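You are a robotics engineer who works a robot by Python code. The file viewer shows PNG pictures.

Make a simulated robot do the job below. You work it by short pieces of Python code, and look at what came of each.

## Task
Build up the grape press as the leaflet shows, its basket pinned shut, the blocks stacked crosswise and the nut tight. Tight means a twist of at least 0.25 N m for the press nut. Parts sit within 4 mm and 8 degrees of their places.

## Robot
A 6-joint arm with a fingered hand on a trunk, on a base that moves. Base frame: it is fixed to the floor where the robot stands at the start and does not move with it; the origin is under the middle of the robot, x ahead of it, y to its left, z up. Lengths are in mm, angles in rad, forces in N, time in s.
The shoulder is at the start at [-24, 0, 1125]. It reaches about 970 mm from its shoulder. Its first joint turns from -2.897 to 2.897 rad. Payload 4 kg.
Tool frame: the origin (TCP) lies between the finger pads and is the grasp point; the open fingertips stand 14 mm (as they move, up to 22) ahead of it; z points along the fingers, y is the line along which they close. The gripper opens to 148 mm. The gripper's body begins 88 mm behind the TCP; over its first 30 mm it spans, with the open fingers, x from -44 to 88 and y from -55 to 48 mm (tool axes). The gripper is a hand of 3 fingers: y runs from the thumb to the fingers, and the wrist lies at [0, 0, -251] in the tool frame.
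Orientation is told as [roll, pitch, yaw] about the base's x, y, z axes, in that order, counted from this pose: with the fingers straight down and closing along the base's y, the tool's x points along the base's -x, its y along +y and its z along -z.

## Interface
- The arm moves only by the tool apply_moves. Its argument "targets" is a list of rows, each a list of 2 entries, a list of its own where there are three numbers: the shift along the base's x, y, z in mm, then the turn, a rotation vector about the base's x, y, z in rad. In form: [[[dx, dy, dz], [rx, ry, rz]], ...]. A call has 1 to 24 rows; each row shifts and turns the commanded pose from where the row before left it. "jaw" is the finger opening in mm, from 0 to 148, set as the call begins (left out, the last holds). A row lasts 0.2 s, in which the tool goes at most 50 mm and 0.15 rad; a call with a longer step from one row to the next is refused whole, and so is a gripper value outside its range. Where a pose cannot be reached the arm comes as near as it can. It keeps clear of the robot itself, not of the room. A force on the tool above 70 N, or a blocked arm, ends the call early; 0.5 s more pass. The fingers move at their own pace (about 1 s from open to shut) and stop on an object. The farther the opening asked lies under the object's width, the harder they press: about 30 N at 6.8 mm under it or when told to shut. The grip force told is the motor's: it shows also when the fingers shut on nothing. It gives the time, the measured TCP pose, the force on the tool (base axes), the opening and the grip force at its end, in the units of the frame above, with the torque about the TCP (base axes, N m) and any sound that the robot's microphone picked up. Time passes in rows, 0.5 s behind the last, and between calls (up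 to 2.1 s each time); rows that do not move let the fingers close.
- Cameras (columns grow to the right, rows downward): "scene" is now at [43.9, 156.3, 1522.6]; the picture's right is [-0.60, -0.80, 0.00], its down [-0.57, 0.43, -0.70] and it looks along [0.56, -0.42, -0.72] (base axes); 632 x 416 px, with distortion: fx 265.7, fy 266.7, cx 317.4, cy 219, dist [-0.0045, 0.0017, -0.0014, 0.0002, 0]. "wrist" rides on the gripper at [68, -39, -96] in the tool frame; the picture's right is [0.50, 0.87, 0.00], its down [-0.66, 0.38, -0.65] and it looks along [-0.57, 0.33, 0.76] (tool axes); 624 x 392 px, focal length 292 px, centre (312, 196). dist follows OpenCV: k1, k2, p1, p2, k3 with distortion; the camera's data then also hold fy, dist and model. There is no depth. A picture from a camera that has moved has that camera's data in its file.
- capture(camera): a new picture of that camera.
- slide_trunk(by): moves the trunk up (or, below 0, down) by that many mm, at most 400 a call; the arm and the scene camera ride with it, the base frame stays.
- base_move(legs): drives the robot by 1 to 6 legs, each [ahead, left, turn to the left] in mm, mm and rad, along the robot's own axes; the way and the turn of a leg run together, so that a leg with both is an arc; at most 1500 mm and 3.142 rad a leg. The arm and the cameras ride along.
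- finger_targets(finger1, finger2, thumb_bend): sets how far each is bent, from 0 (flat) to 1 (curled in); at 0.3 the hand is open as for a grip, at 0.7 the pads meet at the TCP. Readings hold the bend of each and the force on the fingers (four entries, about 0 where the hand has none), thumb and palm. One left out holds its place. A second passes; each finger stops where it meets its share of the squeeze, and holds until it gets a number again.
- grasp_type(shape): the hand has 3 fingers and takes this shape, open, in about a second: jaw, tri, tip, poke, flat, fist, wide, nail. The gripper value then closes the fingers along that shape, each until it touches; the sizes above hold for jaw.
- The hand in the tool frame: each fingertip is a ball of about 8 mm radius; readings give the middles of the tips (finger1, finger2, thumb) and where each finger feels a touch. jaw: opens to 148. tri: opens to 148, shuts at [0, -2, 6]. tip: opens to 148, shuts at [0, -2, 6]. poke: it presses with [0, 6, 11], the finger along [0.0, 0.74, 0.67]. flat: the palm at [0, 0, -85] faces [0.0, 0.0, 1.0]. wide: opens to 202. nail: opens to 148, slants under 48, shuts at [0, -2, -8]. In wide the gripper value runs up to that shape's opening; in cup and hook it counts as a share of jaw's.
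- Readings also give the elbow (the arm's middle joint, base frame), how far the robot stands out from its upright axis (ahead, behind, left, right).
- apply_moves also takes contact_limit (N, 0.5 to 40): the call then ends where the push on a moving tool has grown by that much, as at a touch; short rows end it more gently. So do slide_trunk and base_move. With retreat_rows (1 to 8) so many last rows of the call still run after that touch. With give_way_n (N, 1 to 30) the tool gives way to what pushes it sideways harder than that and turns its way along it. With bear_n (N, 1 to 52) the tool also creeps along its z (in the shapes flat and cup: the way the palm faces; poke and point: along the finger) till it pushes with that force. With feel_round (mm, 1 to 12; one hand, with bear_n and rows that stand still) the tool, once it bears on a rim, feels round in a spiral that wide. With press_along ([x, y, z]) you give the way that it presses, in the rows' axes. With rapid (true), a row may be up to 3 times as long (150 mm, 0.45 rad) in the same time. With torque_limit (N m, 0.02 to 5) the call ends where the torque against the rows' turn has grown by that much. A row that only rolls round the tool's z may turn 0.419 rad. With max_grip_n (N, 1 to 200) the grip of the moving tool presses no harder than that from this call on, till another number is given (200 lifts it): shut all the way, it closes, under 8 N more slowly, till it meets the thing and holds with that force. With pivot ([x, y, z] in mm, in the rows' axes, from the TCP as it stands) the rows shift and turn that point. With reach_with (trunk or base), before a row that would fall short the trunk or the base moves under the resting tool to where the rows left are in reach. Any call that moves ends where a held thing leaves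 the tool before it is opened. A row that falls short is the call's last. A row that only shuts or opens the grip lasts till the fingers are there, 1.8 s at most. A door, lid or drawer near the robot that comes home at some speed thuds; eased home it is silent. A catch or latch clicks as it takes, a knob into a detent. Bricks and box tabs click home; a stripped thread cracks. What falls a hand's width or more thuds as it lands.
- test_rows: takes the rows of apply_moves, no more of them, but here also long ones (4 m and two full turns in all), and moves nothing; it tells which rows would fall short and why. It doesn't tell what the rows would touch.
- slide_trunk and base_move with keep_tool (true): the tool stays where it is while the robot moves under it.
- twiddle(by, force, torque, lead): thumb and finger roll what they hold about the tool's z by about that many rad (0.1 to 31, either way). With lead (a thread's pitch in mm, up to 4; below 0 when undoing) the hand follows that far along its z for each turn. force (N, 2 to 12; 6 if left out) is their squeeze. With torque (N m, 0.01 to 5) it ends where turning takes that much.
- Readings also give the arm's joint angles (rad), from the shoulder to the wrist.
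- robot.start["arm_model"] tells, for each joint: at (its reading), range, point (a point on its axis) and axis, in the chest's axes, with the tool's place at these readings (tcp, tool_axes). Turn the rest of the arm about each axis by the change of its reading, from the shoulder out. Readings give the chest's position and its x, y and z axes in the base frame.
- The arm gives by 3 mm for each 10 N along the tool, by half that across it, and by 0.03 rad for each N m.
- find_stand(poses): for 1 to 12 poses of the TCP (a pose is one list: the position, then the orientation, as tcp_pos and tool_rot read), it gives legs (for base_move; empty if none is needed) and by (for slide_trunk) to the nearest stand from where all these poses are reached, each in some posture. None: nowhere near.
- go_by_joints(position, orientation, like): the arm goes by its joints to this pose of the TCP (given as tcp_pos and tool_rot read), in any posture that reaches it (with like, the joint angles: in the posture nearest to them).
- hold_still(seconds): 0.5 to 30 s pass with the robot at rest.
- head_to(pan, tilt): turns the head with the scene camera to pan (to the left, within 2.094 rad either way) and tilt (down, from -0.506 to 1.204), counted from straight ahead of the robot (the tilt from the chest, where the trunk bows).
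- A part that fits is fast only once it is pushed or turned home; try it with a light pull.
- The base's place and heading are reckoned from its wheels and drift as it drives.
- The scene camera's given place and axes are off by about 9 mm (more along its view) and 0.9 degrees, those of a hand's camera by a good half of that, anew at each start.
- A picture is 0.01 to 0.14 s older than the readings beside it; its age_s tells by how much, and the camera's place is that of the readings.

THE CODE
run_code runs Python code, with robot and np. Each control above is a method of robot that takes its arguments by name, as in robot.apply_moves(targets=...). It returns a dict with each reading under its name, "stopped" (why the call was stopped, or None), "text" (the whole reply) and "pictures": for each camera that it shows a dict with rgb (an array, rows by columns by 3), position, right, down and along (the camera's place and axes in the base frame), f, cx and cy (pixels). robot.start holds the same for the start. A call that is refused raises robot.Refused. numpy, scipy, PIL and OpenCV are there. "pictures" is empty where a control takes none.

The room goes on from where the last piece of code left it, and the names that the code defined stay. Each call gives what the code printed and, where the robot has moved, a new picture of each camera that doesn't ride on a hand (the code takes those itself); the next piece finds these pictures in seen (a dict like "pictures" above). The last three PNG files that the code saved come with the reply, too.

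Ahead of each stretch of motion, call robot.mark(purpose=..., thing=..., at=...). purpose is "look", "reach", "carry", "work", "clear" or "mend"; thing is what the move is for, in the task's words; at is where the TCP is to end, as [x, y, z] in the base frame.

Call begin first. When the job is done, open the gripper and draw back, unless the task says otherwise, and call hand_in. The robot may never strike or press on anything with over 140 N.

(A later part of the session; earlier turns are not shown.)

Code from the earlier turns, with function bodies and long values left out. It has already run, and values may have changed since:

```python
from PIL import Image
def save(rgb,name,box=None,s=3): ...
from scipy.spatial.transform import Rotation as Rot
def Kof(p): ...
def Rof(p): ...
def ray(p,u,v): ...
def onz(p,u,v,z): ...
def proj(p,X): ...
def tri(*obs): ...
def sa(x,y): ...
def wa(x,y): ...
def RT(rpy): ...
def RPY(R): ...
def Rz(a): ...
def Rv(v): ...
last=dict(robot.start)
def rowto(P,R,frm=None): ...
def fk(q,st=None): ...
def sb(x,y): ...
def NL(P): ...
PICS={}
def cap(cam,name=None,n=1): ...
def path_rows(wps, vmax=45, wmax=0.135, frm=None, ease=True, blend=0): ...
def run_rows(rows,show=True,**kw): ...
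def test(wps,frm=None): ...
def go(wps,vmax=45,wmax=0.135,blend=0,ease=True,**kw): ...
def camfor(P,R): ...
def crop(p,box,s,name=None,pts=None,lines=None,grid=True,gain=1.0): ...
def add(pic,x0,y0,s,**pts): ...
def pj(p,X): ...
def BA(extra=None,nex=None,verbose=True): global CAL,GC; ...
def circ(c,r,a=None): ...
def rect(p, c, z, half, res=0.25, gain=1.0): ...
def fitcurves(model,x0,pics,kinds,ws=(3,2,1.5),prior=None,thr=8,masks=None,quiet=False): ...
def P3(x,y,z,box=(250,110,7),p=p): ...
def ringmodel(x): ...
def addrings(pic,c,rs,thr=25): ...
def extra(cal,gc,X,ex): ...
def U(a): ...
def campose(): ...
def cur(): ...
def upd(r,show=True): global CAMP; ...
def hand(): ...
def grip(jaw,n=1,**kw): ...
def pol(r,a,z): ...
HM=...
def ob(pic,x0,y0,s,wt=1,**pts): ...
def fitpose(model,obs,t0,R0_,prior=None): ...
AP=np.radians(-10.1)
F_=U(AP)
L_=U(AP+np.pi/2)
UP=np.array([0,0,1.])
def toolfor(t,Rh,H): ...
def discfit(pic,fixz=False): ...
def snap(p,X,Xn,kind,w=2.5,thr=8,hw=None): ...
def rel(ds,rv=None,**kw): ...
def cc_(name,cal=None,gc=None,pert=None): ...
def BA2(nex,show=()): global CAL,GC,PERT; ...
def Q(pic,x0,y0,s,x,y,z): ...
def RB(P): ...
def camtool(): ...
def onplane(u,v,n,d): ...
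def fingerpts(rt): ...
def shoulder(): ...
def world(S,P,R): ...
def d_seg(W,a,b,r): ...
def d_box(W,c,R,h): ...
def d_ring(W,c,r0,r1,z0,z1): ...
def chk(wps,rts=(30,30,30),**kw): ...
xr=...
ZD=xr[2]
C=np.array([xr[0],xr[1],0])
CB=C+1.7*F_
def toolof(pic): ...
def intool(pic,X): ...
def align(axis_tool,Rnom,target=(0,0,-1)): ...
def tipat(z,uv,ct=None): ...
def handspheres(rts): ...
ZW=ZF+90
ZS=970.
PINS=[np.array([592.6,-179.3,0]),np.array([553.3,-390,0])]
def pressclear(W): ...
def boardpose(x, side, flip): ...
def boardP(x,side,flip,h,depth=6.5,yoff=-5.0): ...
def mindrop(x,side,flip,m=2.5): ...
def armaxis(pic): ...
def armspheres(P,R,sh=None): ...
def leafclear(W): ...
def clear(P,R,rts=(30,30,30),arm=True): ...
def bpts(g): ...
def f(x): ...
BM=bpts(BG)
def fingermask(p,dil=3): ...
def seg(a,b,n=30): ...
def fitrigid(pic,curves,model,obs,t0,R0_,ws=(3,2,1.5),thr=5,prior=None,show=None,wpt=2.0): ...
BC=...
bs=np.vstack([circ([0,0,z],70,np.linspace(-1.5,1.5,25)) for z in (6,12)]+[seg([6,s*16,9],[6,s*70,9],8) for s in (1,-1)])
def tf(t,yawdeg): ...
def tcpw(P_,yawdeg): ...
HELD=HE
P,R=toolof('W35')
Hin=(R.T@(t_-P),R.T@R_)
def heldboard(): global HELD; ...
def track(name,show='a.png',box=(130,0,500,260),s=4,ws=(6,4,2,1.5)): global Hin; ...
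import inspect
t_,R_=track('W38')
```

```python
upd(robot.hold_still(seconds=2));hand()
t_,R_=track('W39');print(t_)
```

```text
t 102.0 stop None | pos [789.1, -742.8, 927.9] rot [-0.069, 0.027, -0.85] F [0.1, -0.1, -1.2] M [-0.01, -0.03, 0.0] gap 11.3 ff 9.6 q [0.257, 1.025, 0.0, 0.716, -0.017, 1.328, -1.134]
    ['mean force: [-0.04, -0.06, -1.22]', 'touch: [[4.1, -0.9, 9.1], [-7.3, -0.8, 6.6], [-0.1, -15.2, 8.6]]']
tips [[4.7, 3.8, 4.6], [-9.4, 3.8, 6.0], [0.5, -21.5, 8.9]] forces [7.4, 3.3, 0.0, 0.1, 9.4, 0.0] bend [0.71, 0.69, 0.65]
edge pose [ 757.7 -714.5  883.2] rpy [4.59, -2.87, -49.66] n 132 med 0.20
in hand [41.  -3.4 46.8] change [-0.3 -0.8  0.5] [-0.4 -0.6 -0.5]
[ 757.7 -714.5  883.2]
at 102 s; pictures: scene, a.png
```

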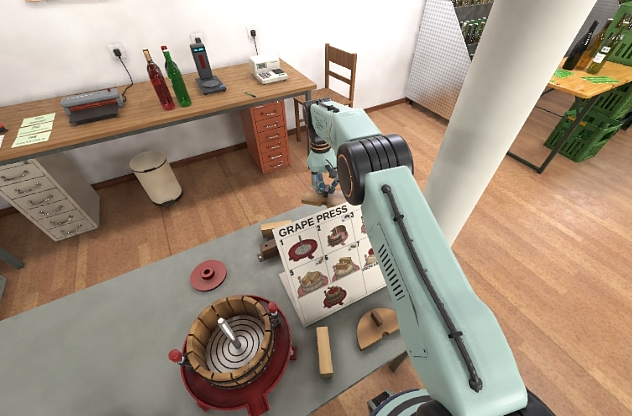

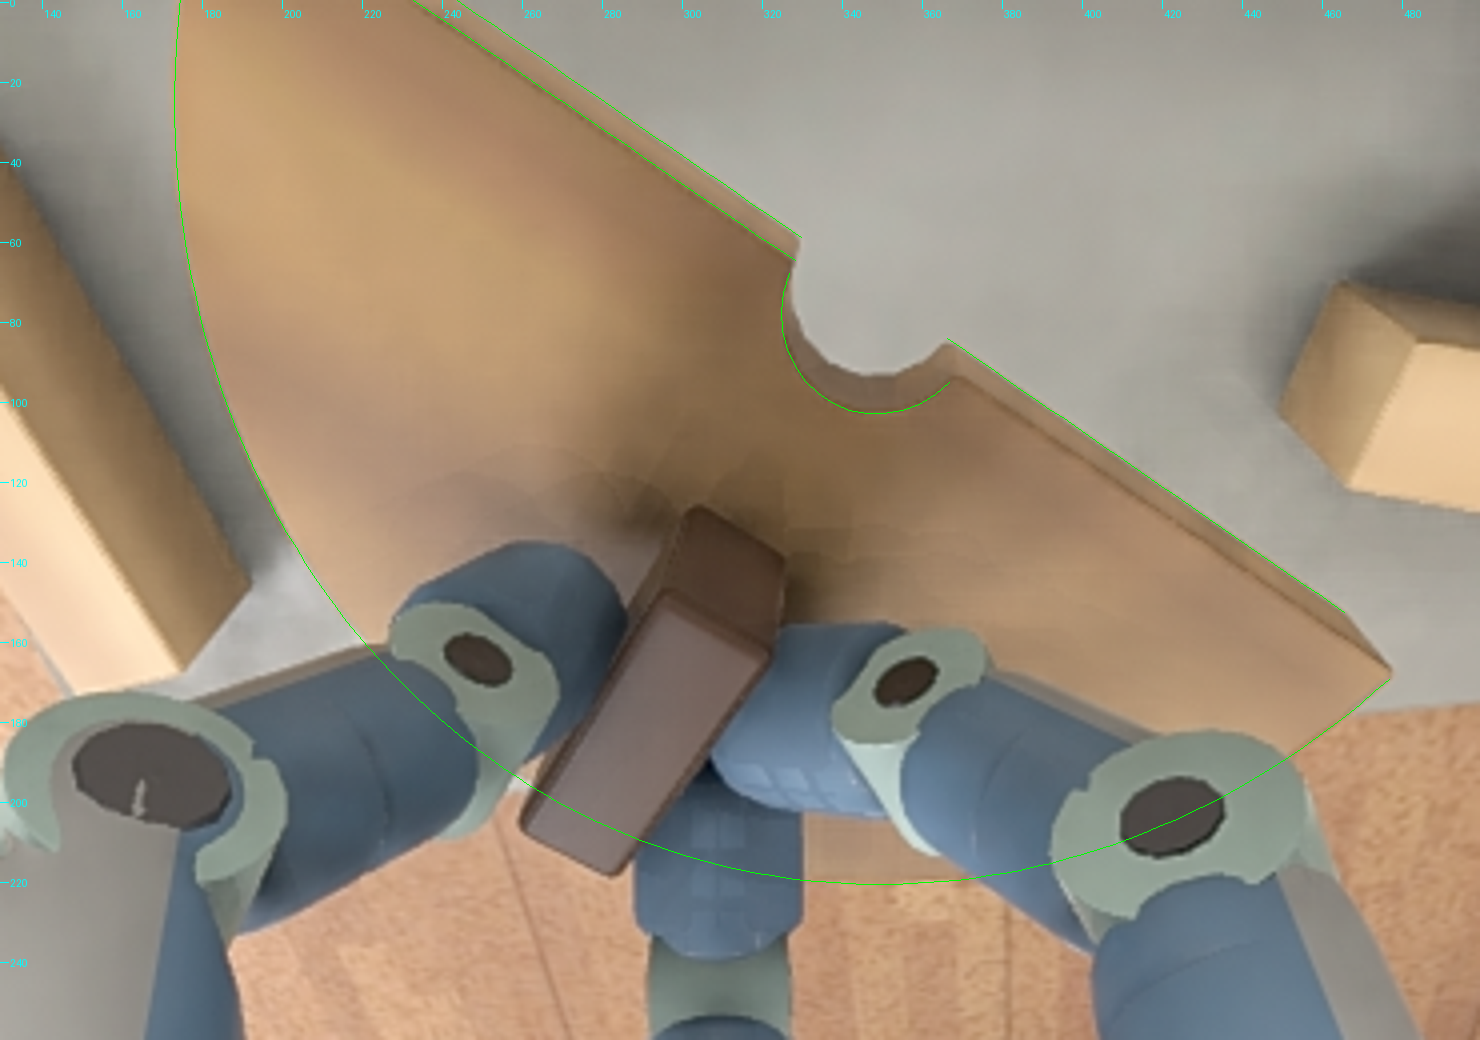

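```python
upd(robot.hold_still(seconds=2));hand()
t_,R_=track('W40',show='a.png',s=2);print(t_)
ht=Hin[0]+Hin[1]@np.array([45,0,44.8]);print('handle top in tool',ht, 'tips in board',[(Hin[1].T@(np.array(p)-Hin[0])).round(1) for p in last['fingertips']])
```

```text
t 104.0 stop None | pos [789.1, -742.8, 927.9] rot [-0.069, 0.027, -0.85] F [-0.5, 0.4, -1.5] M [0.01, 0.01, -0.02] gap 11.3 ff 10.0 q [0.257, 1.025, 0.0, 0.716, -0.017, 1.328, -1.134]
    ['mean force: [0.14, -0.18, -1.14]', 'touch: [[3.9, -1.4, 9.8], [-8.8, -0.9, 7.0], [0.1, -16.6, 7.9]]']
tips [[4.7, 3.8, 4.6], [-9.4, 3.8, 6.0], [0.5, -21.5, 8.9]] forces [7.2, 3.5, 0.0, 0.0, 9.4, 0.1] bend [0.71, 0.69, 0.65]
edge pose [ 757.7 -714.5  883.1] rpy [4.7, -2.86, -49.64] n 130 med 0.20
in hand [41.  -3.4 46.8] change [-0.  -0.1  0. ] [-0.1  0.  -0. ]
[ 757.7 -714.5  883.1]
handle top in tool [ -0.2 -11.1  -0.9] tips in board [array([39.4, 13.9, 37.6]), array([53.3, 13.8, 35.1]), array([ 43.8, -11.7,  36.8])]
at 104 s; pictures: scene, a.png
```

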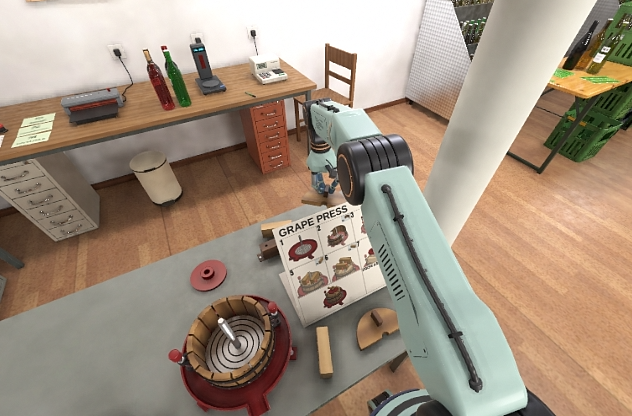

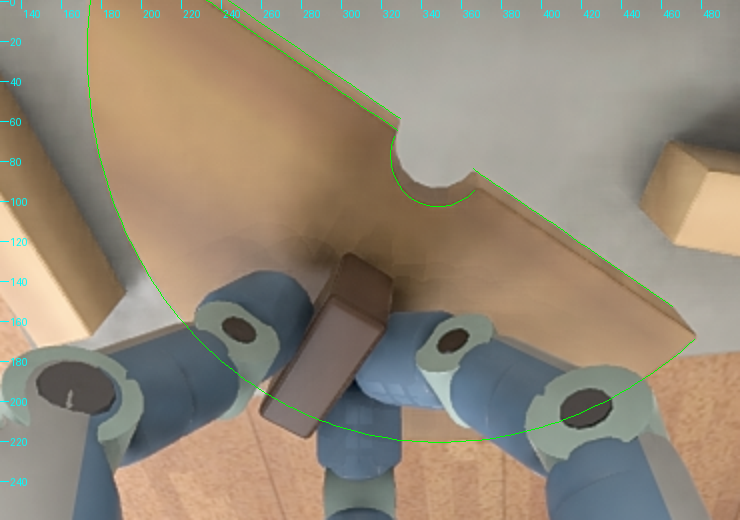

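```python
heldboard()
Rf=Rz(AP+np.pi)
rts=(8,10,21)
HB=HELD.copy();HELD=None
for z in (860,850,845,842,840,838,836,834):
    P,R=toolfor(C+z*UP-0.5*F_,Rf,Hin);print(z,P.round(1),{k:round(float(v),1) for k,v in clear(P,R,rts).items()})
HELD=HB
wps=[tcpw([785,-730,1000],-65), tcpw([745,-665,1105],-95), tcpw([590,-470,1105],-150), tcpw([505,-310,1020],-185), toolfor(C-16*F_+935*UP,Rf,Hin)]
chk(wps,rts,blend=15);print(test(wps));print(wps[-1][0],RPY(wps[-1][1]),C,CB,AP)
```

```text
860 [ 525.3 -287.2  902.3] {'leaf': 144.3, 'spindle': 18.6, 'basket': 6.1, 'pins': 55.1, 'table': 127.4, 'reach': 358.6}
850 [ 525.3 -287.2  892.3] {'leaf': 141.9, 'spindle': 16.6, 'basket': -1.3, 'pins': 52.6, 'table': 117.4, 'reach': 358.1}
845 [ 525.3 -287.2  887.3] {'leaf': 140.7, 'spindle': 12.5, 'basket': -4.9, 'pins': 51.8, 'table': 112.4, 'reach': 358.0}
842 [ 525.3 -287.2  884.3] {'leaf': 140.0, 'spindle': 10.3, 'basket': -6.8, 'pins': 51.4, 'table': 109.4, 'reach': 357.9}
840 [ 525.3 -287.2  882.3] {'leaf': 139.6, 'spindle': 9.0, 'basket': -7.3, 'pins': 51.2, 'table': 107.4, 'reach': 357.9}
838 [ 525.3 -287.2  880.3] {'leaf': 139.2, 'spindle': 7.8, 'basket': -9.3, 'pins': 50.9, 'table': 105.4, 'reach': 357.9}
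836 [ 525.3 -287.2  878.3] {'leaf': 138.7, 'spindle': 6.7, 'basket': -10.3, 'pins': 50.6, 'table': 103.4, 'reach': 357.8}
834 [ 525.3 -287.2  876.3] {'leaf': 138.3, 'spindle': 5.9, 'basket': -10.3, 'pins': 50.4, 'table': 101.4, 'reach': 357.9}
{'leaf': 28, 'spindle': 10, 'basket': 34, 'pins': 32, 'table': 131, 'reach': 359} max reach 725
every row is in reach
[ 510.  -284.5  977.3] [-0.2  0.1  3. ] [ 571.4 -284.4    0. ] [ 573.1 -284.7    0. ] -0.17627825445142728
at 104 s; pictures: scene
```

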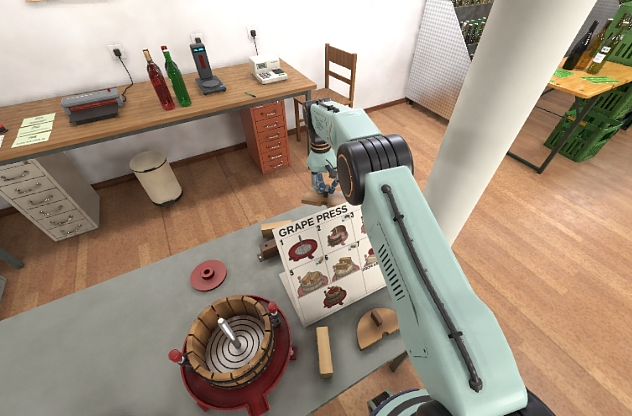

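```python
HB=HELD.copy();HELD=None
print(bs.shape,bs.min(0),bs.max(0))
aa=np.linspace(-np.pi/2,np.pi/2,37)
rim=np.array([[76.2*np.cos(a),76.2*np.sin(a),z] for a in aa for z in (0,18)])
notch=np.array([[10.6*np.cos(a),10.6*np.sin(a),z] for a in aa for z in (0,18)])
def boardgap(t,R):
    W=rim@R.T+t;N=notch@R.T+t
    return 80-np.hypot(*(W[:,:2]-CB[:2]).T).max(), np.hypot(*(N[:,:2]-C[:2]).T).min()-8, W[:,2].min()-ZD
for pit in (0,2,4,6,8,10):
  for rol in (-4,0,4,8):
    Rb=Rf@Rot.from_euler('xy',np.radians([rol,-pit])).as_matrix()
    best=None
    for z in np.arange(865,825,-1.):
        t=C+z*UP+0.3*F_-Rb@np.array([0,0,9.])+9*UP
        P,R=toolfor(t,Rb,Hin);c=clear(P,R,rts,arm=False)
        if c['spindle']<2.5 or c['basket']<1.0: break
        best=(z,round((t+Rb@np.array([33,0,9]))[2]-ZD-9,1),round(c['spindle'],1),round(c['basket'],1),np.round(boardgap(t,Rb),1),np.degrees(RPY(R)).round(1))
    print(pit,rol,best)
HELD=HB
```

```text
(66, 3) [  5. -70.   6.] [70. 70. 12.]
0 -4 (np.float64(856.0), np.float64(39.5), np.float64(20.8), np.float64(1.7), array([ 2.3,  1.9, 34.2]), array([-12.6,   4.7, 170.2]))
0 0 (np.float64(853.0), np.float64(36.5), np.float64(18.1), np.float64(1.5), array([ 2.4,  2.3, 36.5]), array([ -8.6,   4.6, 170.5]))
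0 4 (np.float64(850.0), np.float64(33.5), np.float64(14.8), np.float64(1.2), array([ 2.3,  1.9, 28.2]), array([ -4.6,   4.6, 170.8]))
0 8 (np.float64(847.0), np.float64(30.5), np.float64(10.8), np.float64(1.1), array([ 2.1,  1.2, 19.9]), array([ -0.6,   4.5, 171.1]))
2 -4 (np.float64(852.0), np.float64(36.6), np.float64(18.5), np.float64(1.1), array([ 2.1,  1.7, 30.2]), array([-12.6,   2.7, 170.2]))
2 0 (np.float64(849.0), np.float64(33.6), np.float64(13.9), np.float64(1.3), array([ 2.1,  2. , 32.5]), array([ -8.6,   2.6, 170.5]))
2 4 (np.float64(846.0), np.float64(30.6), np.float64(10.0), np.float64(1.5), array([ 2.1,  1.7, 24.2]), array([ -4.6,   2.6, 170.8]))
2 8 (np.float64(843.0), np.float64(27.6), np.float64(7.3), np.float64(1.2), array([ 2. ,  1.1, 16. ]), array([ -0.6,   2.5, 171.1]))
4 -4 (np.float64(848.0), np.float64(33.8), np.float64(13.8), np.float64(1.1), array([ 1.9,  1.4, 26.2]), array([-12.6,   0.7, 170.2]))
4 0 (np.float64(845.0), np.float64(30.8), np.float64(9.2), np.float64(1.4), array([ 2. ,  1.6, 28.5]), array([ -8.6,   0.6, 170.5]))
4 4 (np.float64(842.0), np.float64(27.8), np.float64(5.3), np.float64(1.4), array([ 1.9,  1.4, 20.2]), array([ -4.7,   0.6, 170.8]))
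4 8 (np.float64(839.0), np.float64(24.8), np.float64(2.5), np.float64(1.6), array([ 1.9,  0.9, 12. ]), array([ -0.7,   0.5, 171.1]))
6 -4 (np.float64(845.0), np.float64(31.9), np.float64(10.3), np.float64(1.7), array([ 1.9,  1.1, 23.2]), array([-12.6,  -1.3, 170.2]))
6 0 (np.float64(841.0), np.float64(27.9), np.float64(4.8), np.float64(1.4), array([ 1.9,  1.3, 24.5]), array([ -8.7,  -1.4, 170.5]))
6 4 (np.float64(840.0), np.float64(26.9), np.float64(3.4), np.float64(3.1), array([ 1.9,  1.1, 18.2]), array([ -4.7,  -1.4, 170.8]))
6 8 (np.float64(839.0), np.float64(25.9), np.float64(2.7), np.float64(4.5), array([ 1.9,  0.7, 12.1]), array([ -0.7,  -1.5, 171.1]))
8 -4 (np.float64(841.0), np.float64(29.1), np.float64(6.6), np.float64(1.6), array([ 1.9,  0.8, 19.3]), array([-12.6,  -3.3, 170.2]))
8 0 (np.float64(838.0), np.float64(26.1), np.float64(2.8), np.float64(2.4), array([ 1.9,  0.9, 21.5]), array([ -8.7,  -3.4, 170.5]))
8 4 (np.float64(839.0), np.float64(27.1), np.float64(2.6), np.float64(5.4), array([ 1.9,  0.8, 17.3]), array([ -4.7,  -3.4, 170.8]))
8 8 (np.float64(840.0), np.float64(28.1), np.float64(3.3), np.float64(8.1), array([ 1.9,  0.4, 13.1]), array([ -0.7,  -3.5, 171.1]))
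10 -4 (np.float64(836.0), np.float64(25.2), np.float64(2.8), np.float64(1.1), array([ 2. ,  0.5, 14.4]), array([-12.7,  -5.3, 170.2]))
10 0 (np.float64(837.0), np.float64(26.2), np.float64(3.0), np.float64(4.7), array([ 2. ,  0.6, 20.6]), array([ -8.7,  -5.4, 170.5]))
10 4 (np.float64(841.0), np.float64(30.2), np.float64(3.4), np.float64(9.6), array([ 2. ,  0.5, 19.4]), array([ -4.7,  -5.4, 170.8]))
10 8 (np.float64(840.0), np.float64(29.2), np.float64(2.7), np.float64(11.0), array([ 1.9,  0.1, 13.2]), array([ -0.8,  -5.5, 171.1]))
at 104 s; pictures: none, as the robot has not moved
```

```python
Rb=Rf@Rot.from_euler('xy',np.radians([1.5,-4])).as_matrix()
wps=[tcpw([785,-730,1000],-65), tcpw([745,-665,1105],-95), tcpw([590,-470,1105],-150), tcpw([505,-310,1020],-185), toolfor(C-14*F_+925*UP,Rb,Hin)]
chk(wps,rts,blend=15)
Pf,Rtf=toolfor(C+845*UP,Rb,Hin)
robot.mark(purpose='carry',thing='half board',at=[float(x) for x in Pf])
r=go(wps,vmax=40,wmax=0.125,blend=15);hand()
t_,R_=track('W41',s=2,box=(0,0,624,392),ws=(8,6,4,2,1.5))
```

```text
{'leaf': 28, 'spindle': 8, 'basket': 24, 'pins': 27, 'table': 131, 'reach': 363} max reach 725
t 109.0 stop None | pos [513.3, -284.0, 970.0] rot [-0.122, 0.005, 2.979] F [0.3, 0.5, -2.3] M [0.01, 0.02, 0.01] gap 11.0 ff 10.3 q [-0.576, 0.154, 0.0, 2.248, 0.051, 0.559, 2.098]
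    ['touch: [[3.5, -2.6, 7.8], [-7.7, -0.5, 6.9], [-0.2, -15.7, 7.5]]', "joints allow a turn about the tool's z of: [0.873, -5.061]"]
tips [[4.7, 3.3, 2.9], [-9.1, 3.8, 5.3], [0.4, -21.3, 8.8]] forces [7.3, 3.6, 0.1, 0.0, 9.3, 0.1] bend [0.72, 0.69, 0.65]
edge pose [ 555.9 -282.9  922.7] rpy [0.87, -5.7, 170.37] n 129 med 0.15
in hand [40.3 -4.1 47.9] change [-0.7 -0.7  1. ] [ 0.9 -1.4 -0.2]
at 109 s; pictures: scene, a.png
```

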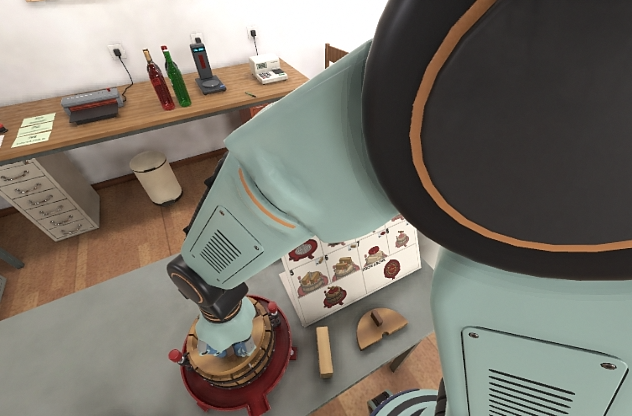

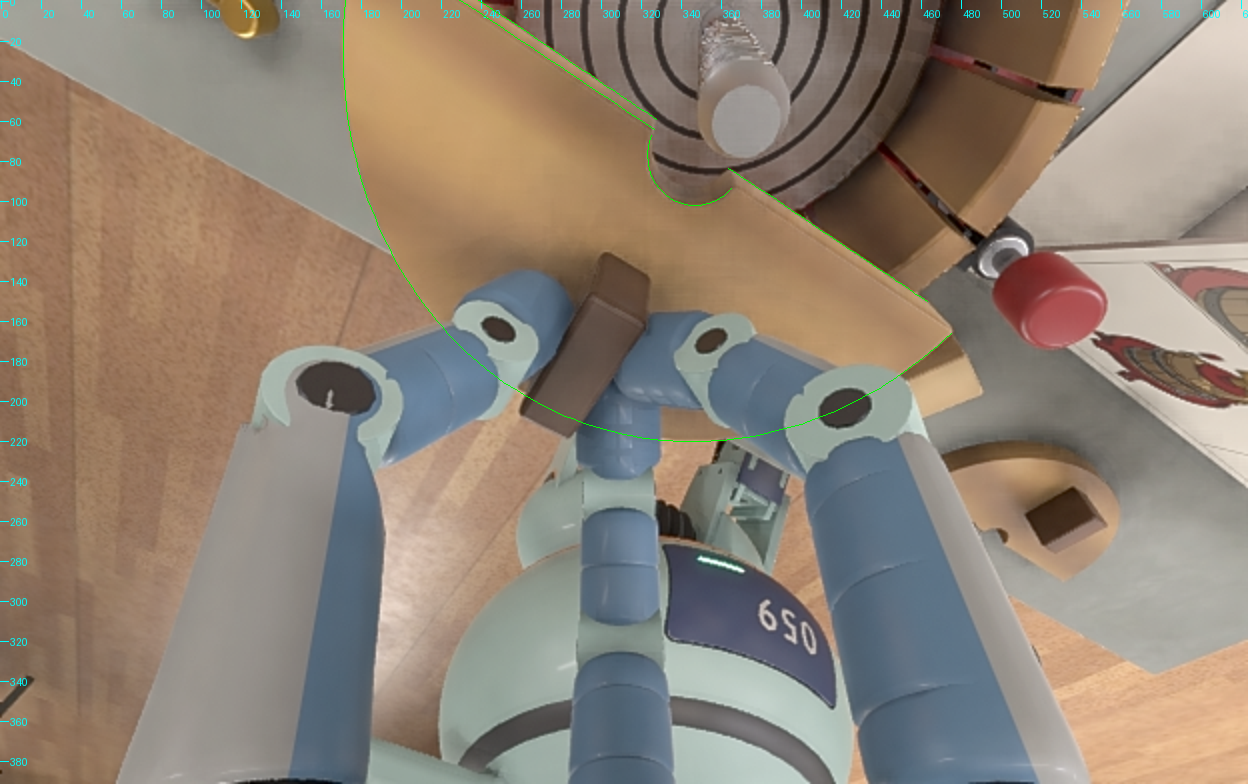

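```python
print(ZS)
c=cc_('W41')
def cir(cn,r,a0=0,a1=360,n=73): 
    a=np.radians(np.linspace(a0,a1,n));return np.c_[cn[0]+r*np.cos(a),cn[1]+r*np.sin(a),np.full(n,cn[2])]
L=[cir(C+970*UP,5.6),cir(C+958*UP,8),cir(C+ZD*UP,8),cir(CB+ZW*UP,80),cir(CB+ZW*UP,93),cir(CB+ZD*UP,80)]+[cir(p+925*UP,10) for p in PINS]
crop(PICS['W41'],(240,0,580,200),4,'a.png',lines=[[tuple(q) for q in pj(c,l)] for l in L])
```

```text
970.0
at 109 s; pictures: a.png
```

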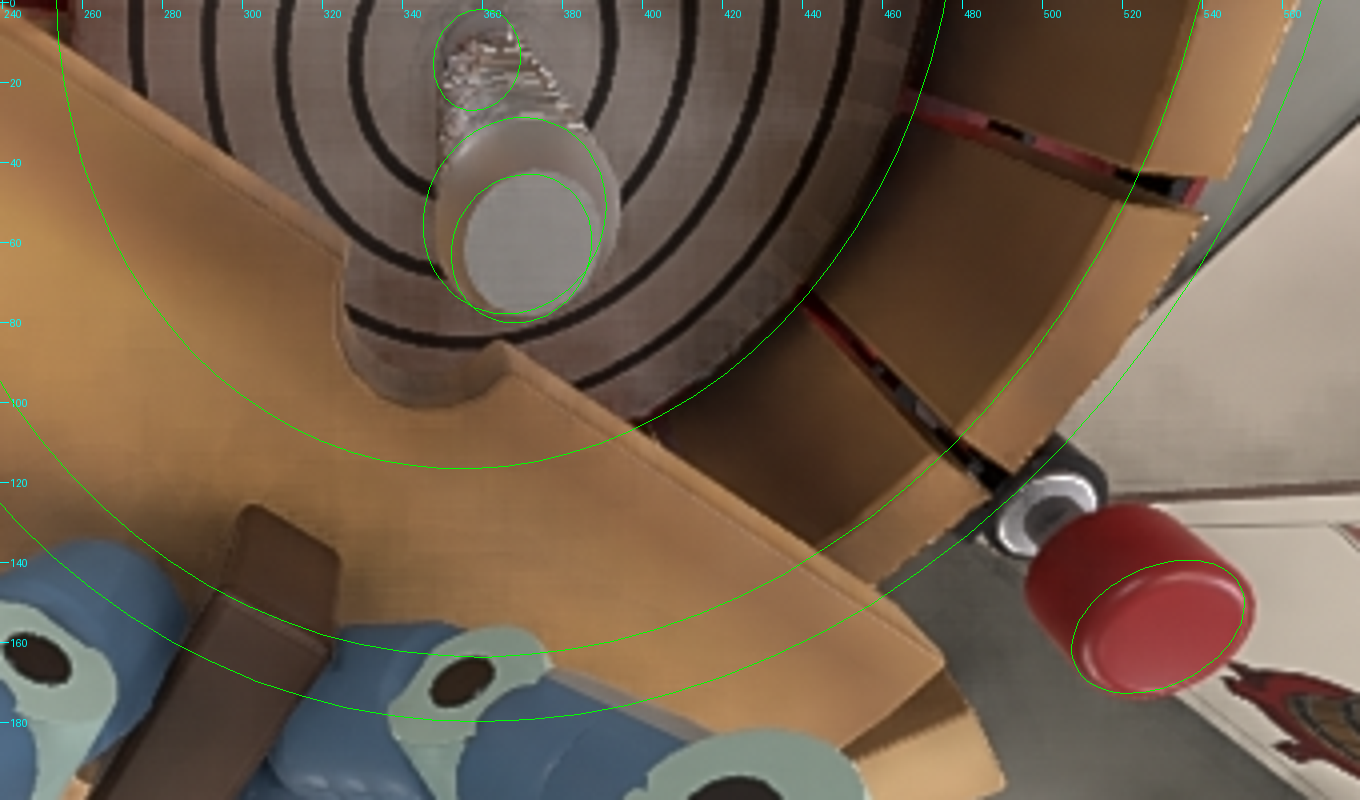

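```python
print(xr, {k:v for k,v in HM.items()} if isinstance(HM,dict) and len(HM)<80 else type(HM))
x=discfit('W41');x2=discfit('W41',True)
xs_=fitcurves(lambda x:[circ([x[0],x[1],970],x[2])],[C[0],C[1]-0.8,5.4],['W41'],['edge'],ws=(3,2,1.5),thr=5)
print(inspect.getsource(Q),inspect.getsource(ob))
for nm,(x_,y_) in dict(a=(1130,170),b=(1120,200),c=(955,428),d=(935,448),e=(842,512)).items():
    p=Q('W41',240,0,4,x_,y_,ZW);print(nm,p.round(1),'r',np.hypot(*(p-CB)[:2]).round(1),'rC',np.hypot(*(p-C)[:2]).round(1),'FL',((p-C)@F_).round(1),((p-C)@L_).round(1))
```

```text
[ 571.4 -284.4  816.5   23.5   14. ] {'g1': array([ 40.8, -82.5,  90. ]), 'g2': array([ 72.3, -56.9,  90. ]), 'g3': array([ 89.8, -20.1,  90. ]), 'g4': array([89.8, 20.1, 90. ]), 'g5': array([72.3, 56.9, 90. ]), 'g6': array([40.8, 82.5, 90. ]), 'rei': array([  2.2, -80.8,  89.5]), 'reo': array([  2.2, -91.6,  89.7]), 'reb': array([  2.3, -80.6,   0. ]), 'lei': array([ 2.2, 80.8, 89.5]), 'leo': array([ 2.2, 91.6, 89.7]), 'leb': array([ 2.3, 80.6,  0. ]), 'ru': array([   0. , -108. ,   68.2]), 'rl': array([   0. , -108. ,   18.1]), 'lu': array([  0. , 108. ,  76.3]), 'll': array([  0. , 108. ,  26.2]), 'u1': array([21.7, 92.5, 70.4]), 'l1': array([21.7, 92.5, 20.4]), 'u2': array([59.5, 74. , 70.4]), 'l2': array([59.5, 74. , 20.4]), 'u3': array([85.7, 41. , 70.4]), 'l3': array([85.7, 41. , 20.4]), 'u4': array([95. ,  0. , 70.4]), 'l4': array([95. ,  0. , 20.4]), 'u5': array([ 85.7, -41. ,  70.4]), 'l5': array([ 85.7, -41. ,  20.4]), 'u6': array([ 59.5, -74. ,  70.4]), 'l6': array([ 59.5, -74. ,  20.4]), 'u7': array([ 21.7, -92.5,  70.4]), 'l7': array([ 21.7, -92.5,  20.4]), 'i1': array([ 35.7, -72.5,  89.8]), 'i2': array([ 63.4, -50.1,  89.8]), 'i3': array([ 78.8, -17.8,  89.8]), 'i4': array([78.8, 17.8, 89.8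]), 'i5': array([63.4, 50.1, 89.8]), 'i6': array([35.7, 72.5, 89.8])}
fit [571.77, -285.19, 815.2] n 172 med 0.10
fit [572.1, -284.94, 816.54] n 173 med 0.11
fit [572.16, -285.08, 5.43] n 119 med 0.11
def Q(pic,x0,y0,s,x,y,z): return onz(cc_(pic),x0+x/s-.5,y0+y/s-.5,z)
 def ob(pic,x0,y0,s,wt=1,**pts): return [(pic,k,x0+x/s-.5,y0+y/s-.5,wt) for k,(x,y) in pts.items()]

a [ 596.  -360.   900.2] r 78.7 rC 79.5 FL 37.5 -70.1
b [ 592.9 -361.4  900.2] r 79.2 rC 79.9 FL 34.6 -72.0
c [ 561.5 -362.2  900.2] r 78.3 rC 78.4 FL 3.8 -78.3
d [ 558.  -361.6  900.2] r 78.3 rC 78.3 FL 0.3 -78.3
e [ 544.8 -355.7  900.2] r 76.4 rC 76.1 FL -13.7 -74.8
at 109 s; pictures: none, as the robot has not moved
```

```python
Cp=np.array([572.15,-285.05,0]);Rb=Rf@Rot.from_euler('xy',np.radians([1.0,-4.5])).as_matrix()
heldboard()
P0,R0=toolof('W41');Pc,Rc=cur();print(P0-Pc)
def btool(Cc,z,Rb,dF=0.8,dL=0.5):
    t=Cc+z*UP+dF*F_+dL*L_-Rb@np.array([0,0,9.])+9*UP
    return toolfor(t,Rb,Hin)
wps=[btool(Cp,918,Rb,-1.0),btool(Cp,905,Rb)]
print(wps[-1][0],np.degrees(RPY(wps[-1][1])))
r=go(wps,vmax=10,wmax=0.05,blend=5,contact_limit=2.5);hand()
t_,R_=track('W42',s=2,box=(0,0,624,392))
xs_=fitcurves(lambda x:[circ([x[0],x[1],970],x[2])],[Cp[0],Cp[1],5.4],['W42'],['edge'],ws=(5,3,2,1.5),thr=5)
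print('notch mid rel spindle',((t_+R_@[0,0,9]-np.r_[xs_[:2],0])@np.c_[F_,L_,UP]).round(1))
```

```text
[0. 0. 0.]
[ 529.7 -287.2  951. ] [13.4 -2.3 -0.5]
t 110.7 stop None | pos [529.2, -284.6, 952.5] rot [-0.12, 0.025, 2.97] F [-0.2, 0.6, -2.2] M [0.01, 0.03, 0.01] gap 11.0 ff 10.6 q [-0.56, 0.213, 0.0, 2.231, 0.04, 0.501, 2.098]
    ['touch: [[4.7, -2.2, 7.7], [-9.3, -1.1, 6.9], [-0.2, -15.8, 7.5]]', "joints allow a turn about the tool's z of: [0.873, -5.061]"]
tips [[4.7, 3.3, 2.9], [-9.1, 3.8, 5.3], [0.4, -21.3, 8.8]] forces [7.4, 3.5, 0.0, 0.0, 9.4, 0.0] bend [0.72, 0.69, 0.65]
edge pose [ 572.5 -283.7  907. ] rpy [0.36, -4.3, 169.91] n 124 med 0.19
in hand [40.3 -4.  47.8] change [ 0.   0.1 -0.1] [0.4 0.3 0.1]
fit [572.2, -284.24, 5.51] n 112 med 0.10
notch mid rel spindle [  0.9   0.6 915.9]
at 111 s; pictures: scene, a.png
```

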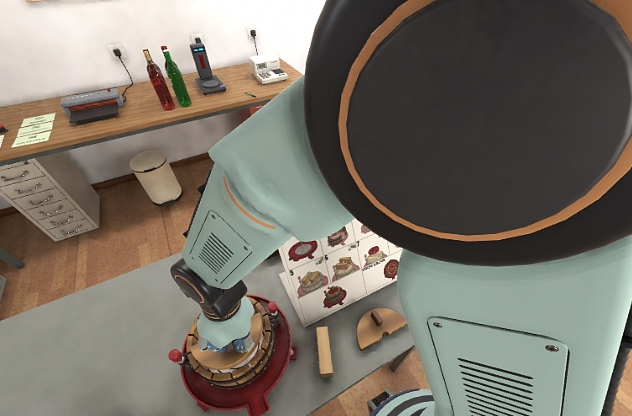

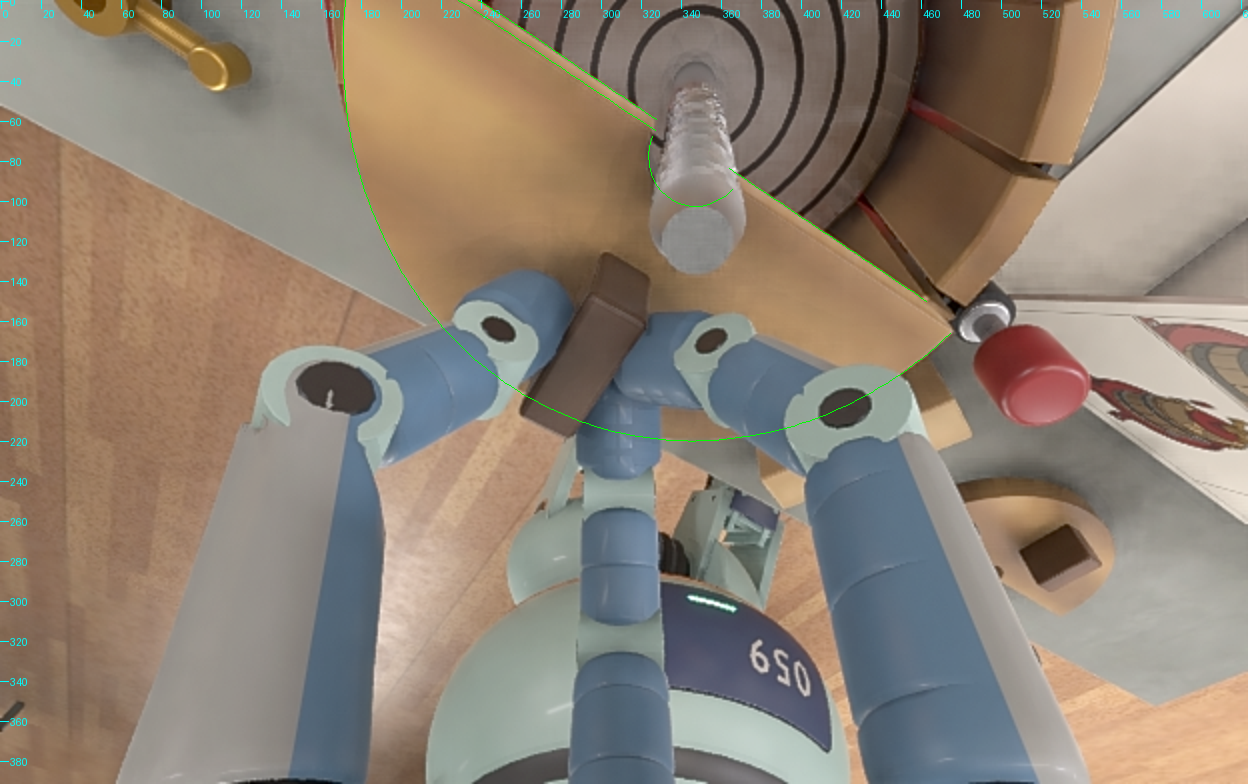

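```python
for w in wps: print(w[0],RPY(w[1]),np.degrees(RPY(w[1])))
print(cur()[0],np.degrees(RPY(cur()[1])),last['tcp_pos'])
c=cc_('W42');Cp=np.r_[xs_[:2],0]
x=discfit('W42')
L=[cir(CB+ZW*UP,80.8),cir(CB+ZW*UP,92)]
crop(PICS['W42'],(400,40,560,220),6,'a.png',lines=[[tuple(q) for q in pj(c,l)] for l in L])
crop(PICS['W42'],(140,0,260,200),5,'b.png',lines=[[tuple(q) for q in pj(c,l)] for l in L])
```

```text
[ 527.9 -286.9  964. ] [ 0.2 -0.  -0. ] [13.4 -2.3 -0.5]
[ 529.7 -287.2  951. ] [ 0.2 -0.  -0. ] [13.4 -2.3 -0.5]
[ 530.  -286.3  952.9] [13.6 -2.2 -0.4] [529.2, -284.6, 952.5]
fit [572.22, -284.01, 816.61] n 191 med 0.10
at 111 s; pictures: a.png, b.png
```

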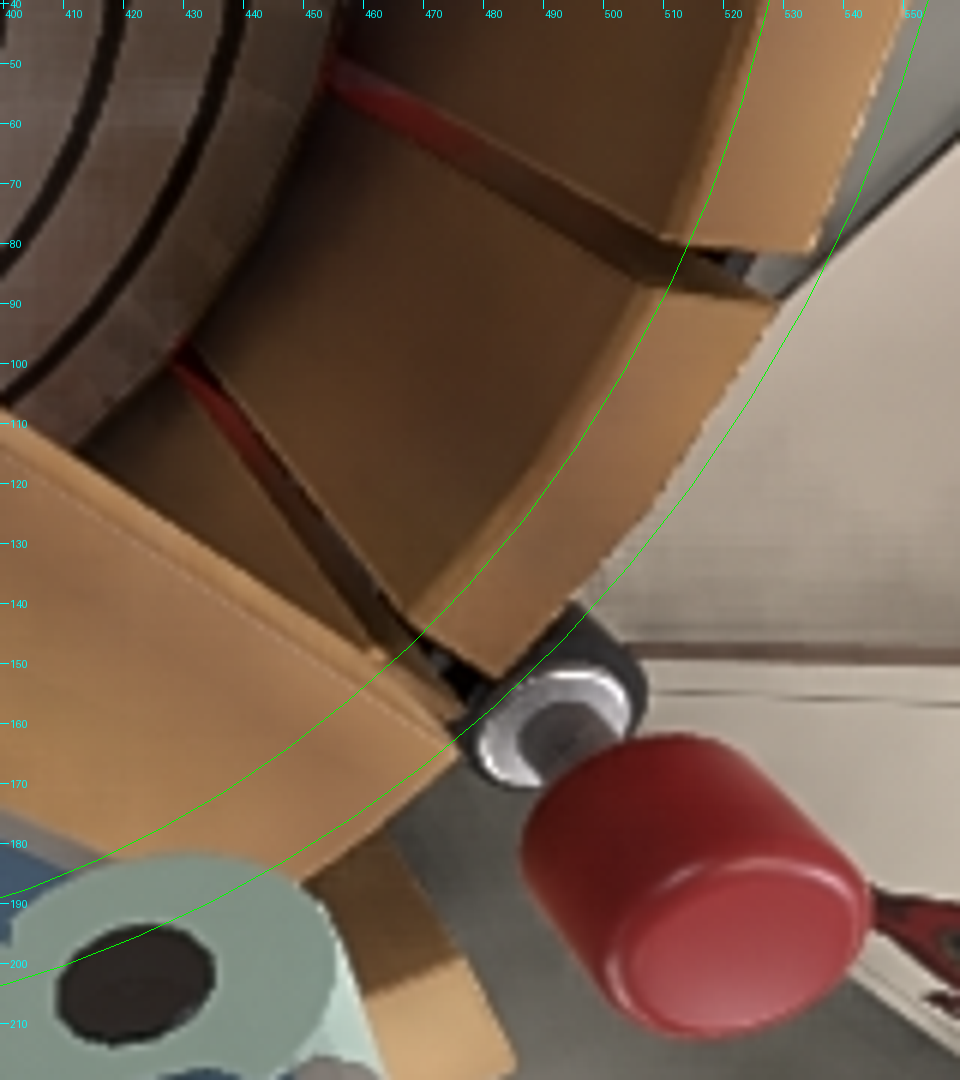

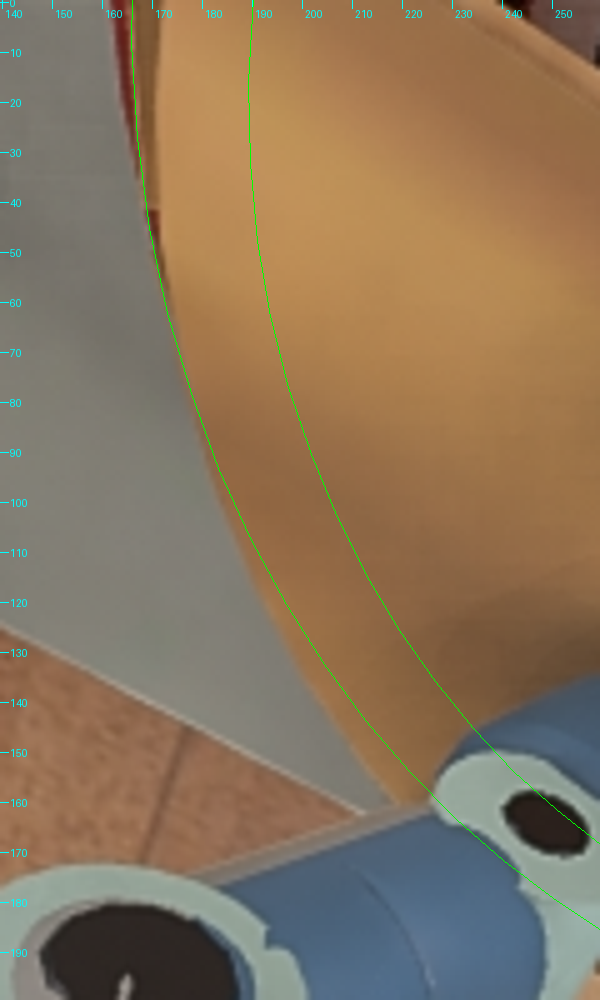

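```python
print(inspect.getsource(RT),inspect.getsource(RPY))
R0=np.diag([-1.,1,-1]);print(np.degrees(RPY(cur()[1])))
HB=HELD;HELD=None
for z in (850,846,844,842,840):
    P,R=btool(C,z,Rb);print(z,P.round(1),{k:round(float(v),1) for k,v in clear(P,R,rts,arm=False).items()})
HELD=HB
r=rel([[0,0,-5]]*2+[[0,0,-5]]*9+[[0,0,-3]],contact_limit=2.0);hand()
t_,R_=track('W43',s=2,box=(0,0,624,392))
```

```text
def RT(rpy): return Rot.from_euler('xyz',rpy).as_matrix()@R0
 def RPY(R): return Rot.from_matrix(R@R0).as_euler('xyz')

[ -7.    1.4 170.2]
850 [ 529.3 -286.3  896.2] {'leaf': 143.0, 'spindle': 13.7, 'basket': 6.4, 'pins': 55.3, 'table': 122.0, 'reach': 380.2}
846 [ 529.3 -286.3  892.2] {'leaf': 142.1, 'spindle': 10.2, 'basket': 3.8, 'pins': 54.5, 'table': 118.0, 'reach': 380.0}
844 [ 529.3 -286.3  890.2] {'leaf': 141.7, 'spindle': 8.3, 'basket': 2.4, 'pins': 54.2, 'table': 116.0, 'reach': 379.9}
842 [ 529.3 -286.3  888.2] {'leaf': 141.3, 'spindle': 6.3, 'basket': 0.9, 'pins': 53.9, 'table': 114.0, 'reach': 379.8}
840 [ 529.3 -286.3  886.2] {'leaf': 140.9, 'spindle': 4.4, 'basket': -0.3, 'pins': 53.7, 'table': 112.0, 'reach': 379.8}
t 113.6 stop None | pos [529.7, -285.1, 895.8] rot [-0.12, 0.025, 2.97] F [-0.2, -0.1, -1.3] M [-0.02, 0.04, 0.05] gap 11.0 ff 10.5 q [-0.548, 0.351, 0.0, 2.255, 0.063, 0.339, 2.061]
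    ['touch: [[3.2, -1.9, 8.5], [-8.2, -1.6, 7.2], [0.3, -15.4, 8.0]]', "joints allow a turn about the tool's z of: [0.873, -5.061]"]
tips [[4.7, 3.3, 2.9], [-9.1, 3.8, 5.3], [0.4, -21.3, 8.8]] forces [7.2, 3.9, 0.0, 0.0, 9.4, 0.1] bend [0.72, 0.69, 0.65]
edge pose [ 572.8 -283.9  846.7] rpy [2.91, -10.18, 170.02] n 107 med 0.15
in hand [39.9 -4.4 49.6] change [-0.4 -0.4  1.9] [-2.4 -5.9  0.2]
at 114 s; pictures: scene, a.png
```

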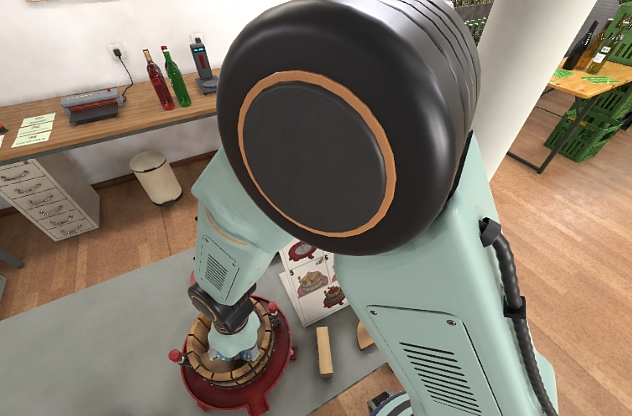

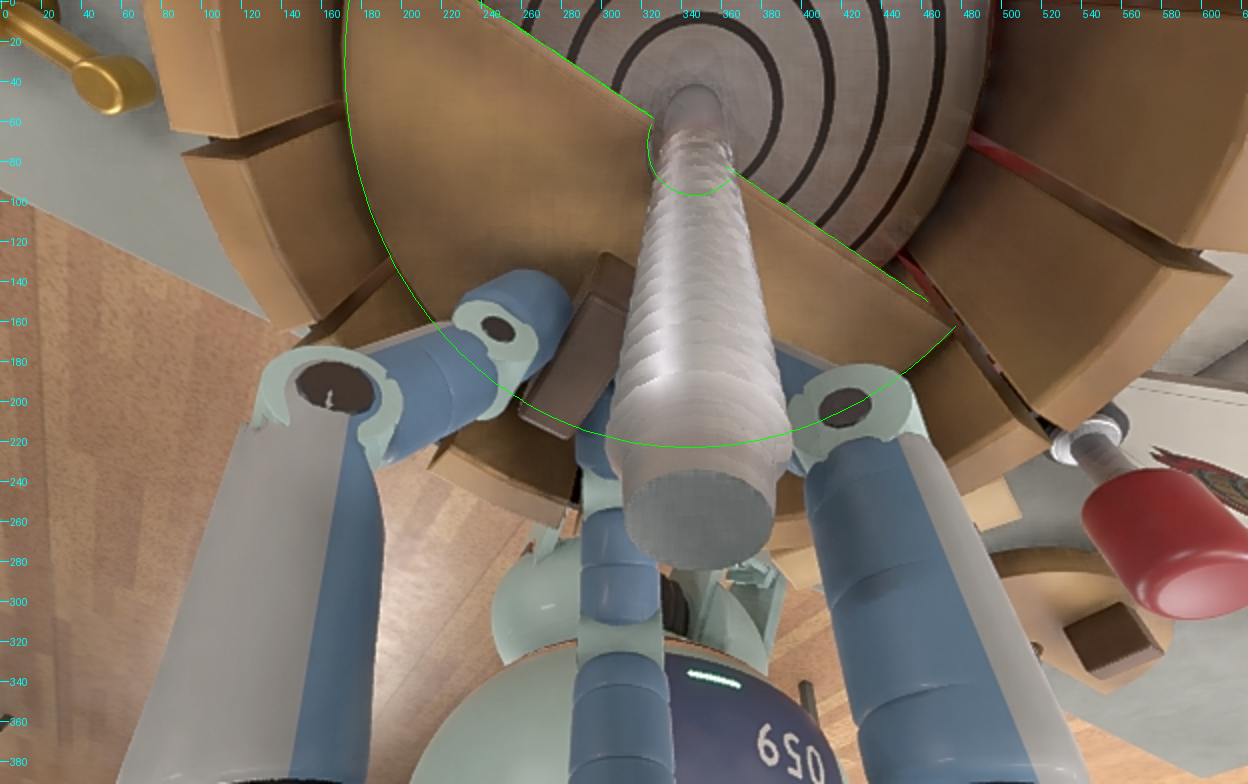

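```python
a=crop(PICS['W42'],(160,0,500,240),3,gain=1.3);b=crop(PICS['W43'],(160,0,500,240),3,gain=1.5)
im=Image.new('RGB',(a.width,a.height*2));im.paste(a,(0,0));im.paste(b,(0,a.height));im.save('a.png')
x=discfit('W43')
xs_=fitcurves(lambda x:[circ([x[0],x[1],x[2]],5.45)],[Cp[0],Cp[1],970],['W43'],['edge'],ws=(8,5,3,2,1.5),thr=5)
```

```text
fit [573.23, -284.33, 815.95] n 156 med 0.10
fit [573.33, -284.3, 969.87] n 106 med 0.12
at 114 s; pictures: a.png
```

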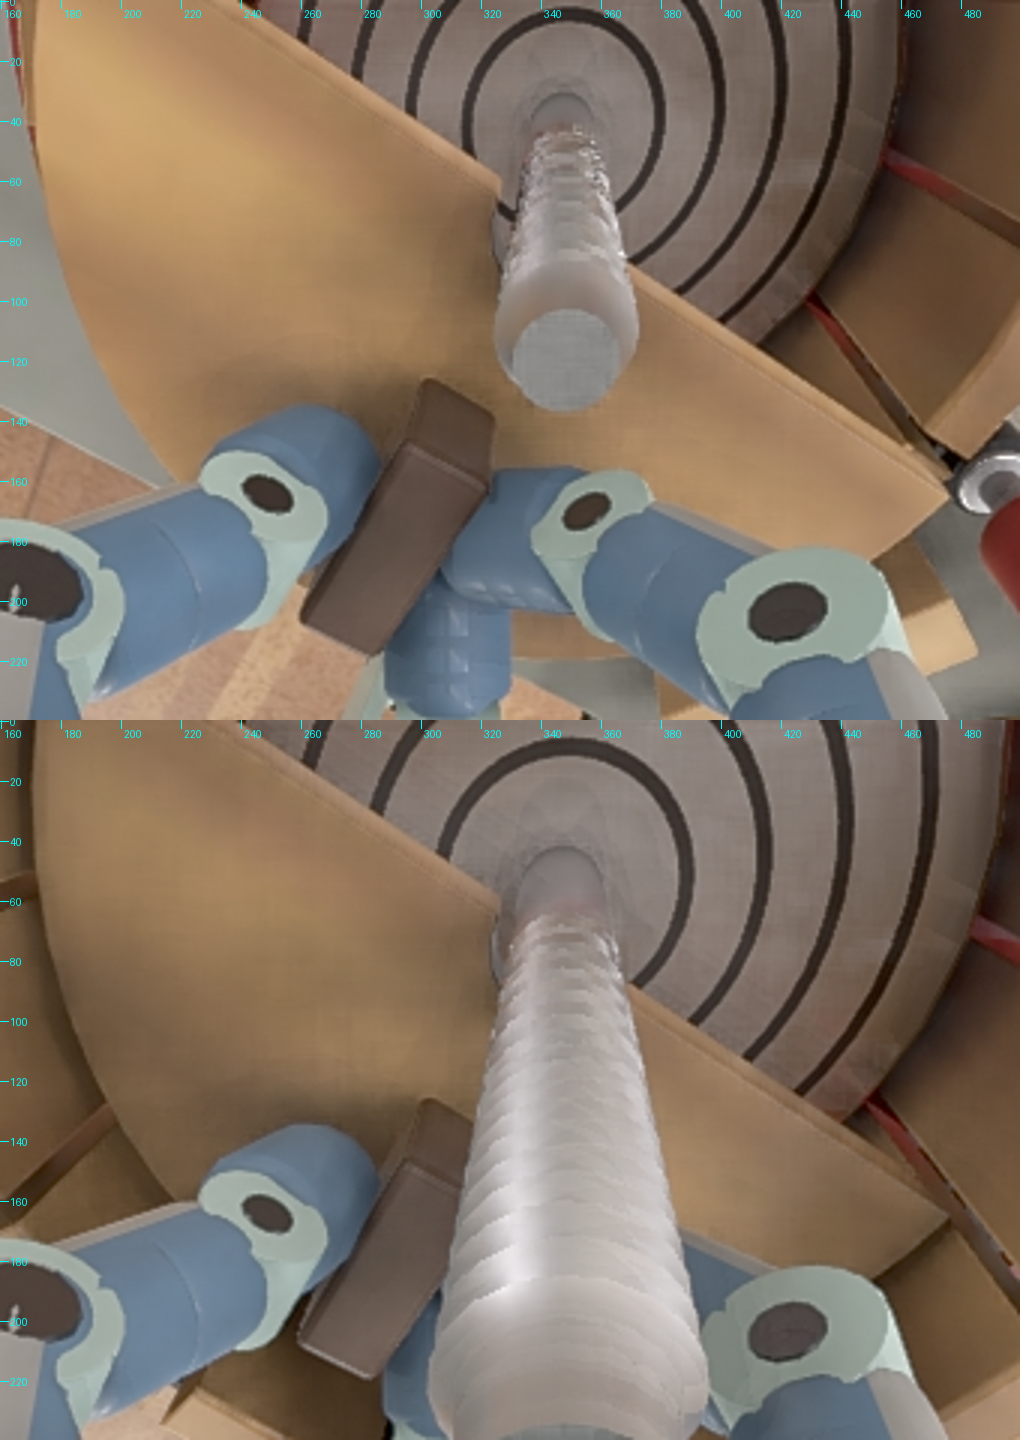

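```python
P_,Rr=toolof('W42');t42,R42=fitrigid('W42',BC,BM,[],np.array([572.5,-283.7,907.]),Rot.from_euler('xyz',np.radians([0.36,-4.3,169.91])).as_matrix(),ws=(2,1.5))
Hin=(Rr.T@(t42-P_),Rr.T@R42)
P_,Rr=toolof('W43');tb=P_+Rr@Hin[0];Rb_=Rr@Hin[1];print('notch mid rel spindle',((tb+Rb_@[0,0,9]-np.r_[xs_[:2],0])@np.c_[F_,L_,UP]).round(1))
r=rel([[0.5,0,-3],[0.3,0,-2]],contact_limit=2.0)
robot.mark(purpose='clear',thing='half board',at=[float(x) for x in cur()[0]+[0,0,110]])
r=upd(robot.finger_targets(finger1=0.70,finger2=0.68,thumb_bend=0.595));hand()
cap('wrist','W44',4);crop(PICS['W44'],(0,0,624,392),2,'a.png',gain=1.3)
```

```text
edge pose [ 572.5 -283.7  906.9] rpy [0.43, -4.32, 169.91] n 124 med 0.20
notch mid rel spindle [  0.4  -0.2 857.5]
t 114.6 stop stopped in row 2: the force on the tool changed by as much as was asked; the commanded pose now lies on the row's line, as far along as the tool got | pos [528.9, -285.7, 893.5] rot [-0.121, 0.026, 2.972] F [1.8, -0.4, 0.4] M [-0.02, 0.03, 0.02] gap 11.0 ff 9.5 q [-0.55, 0.356, 0.0, 2.251, 0.063, 0.337, 2.061]
    ['touch: [[1.7, 0.2, 5.3], [-7.3, 0.3, 5.5], [-0.5, -16.0, 8.0]]', "joints allow a turn about the tool's z of: [0.873, -5.061]", "stopped in row 2: the force on the tool changed by as much as was asked; the commanded pose now lies on the row's line, as far along as the tool got"]
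t 115.9 stop None | pos [529.2, -285.8, 893.2] rot [-0.123, 0.025, 2.97] F [-0.5, 0.1, 0.3] M [0.0, 0.04, -0.01] gap 24.8 ff 0.4 q [-0.548, 0.354, 0.0, 2.253, 0.065, 0.339, 2.059]
    ['mean force: [0.79, 0.25, 0.23]', 'touch: [-, [-33.2, 17.1, -8.4], -]']
tips [[5.8, 5.4, 5.6], [-9.6, 3.9, 6.9], [-0.5, -34.3, 7.5]] forces [0.0, 0.8, 0.0, 0.0, 0.0, 0.0] bend [0.7, 0.68, 0.58]
at 116 s; pictures: scene, a.png
```

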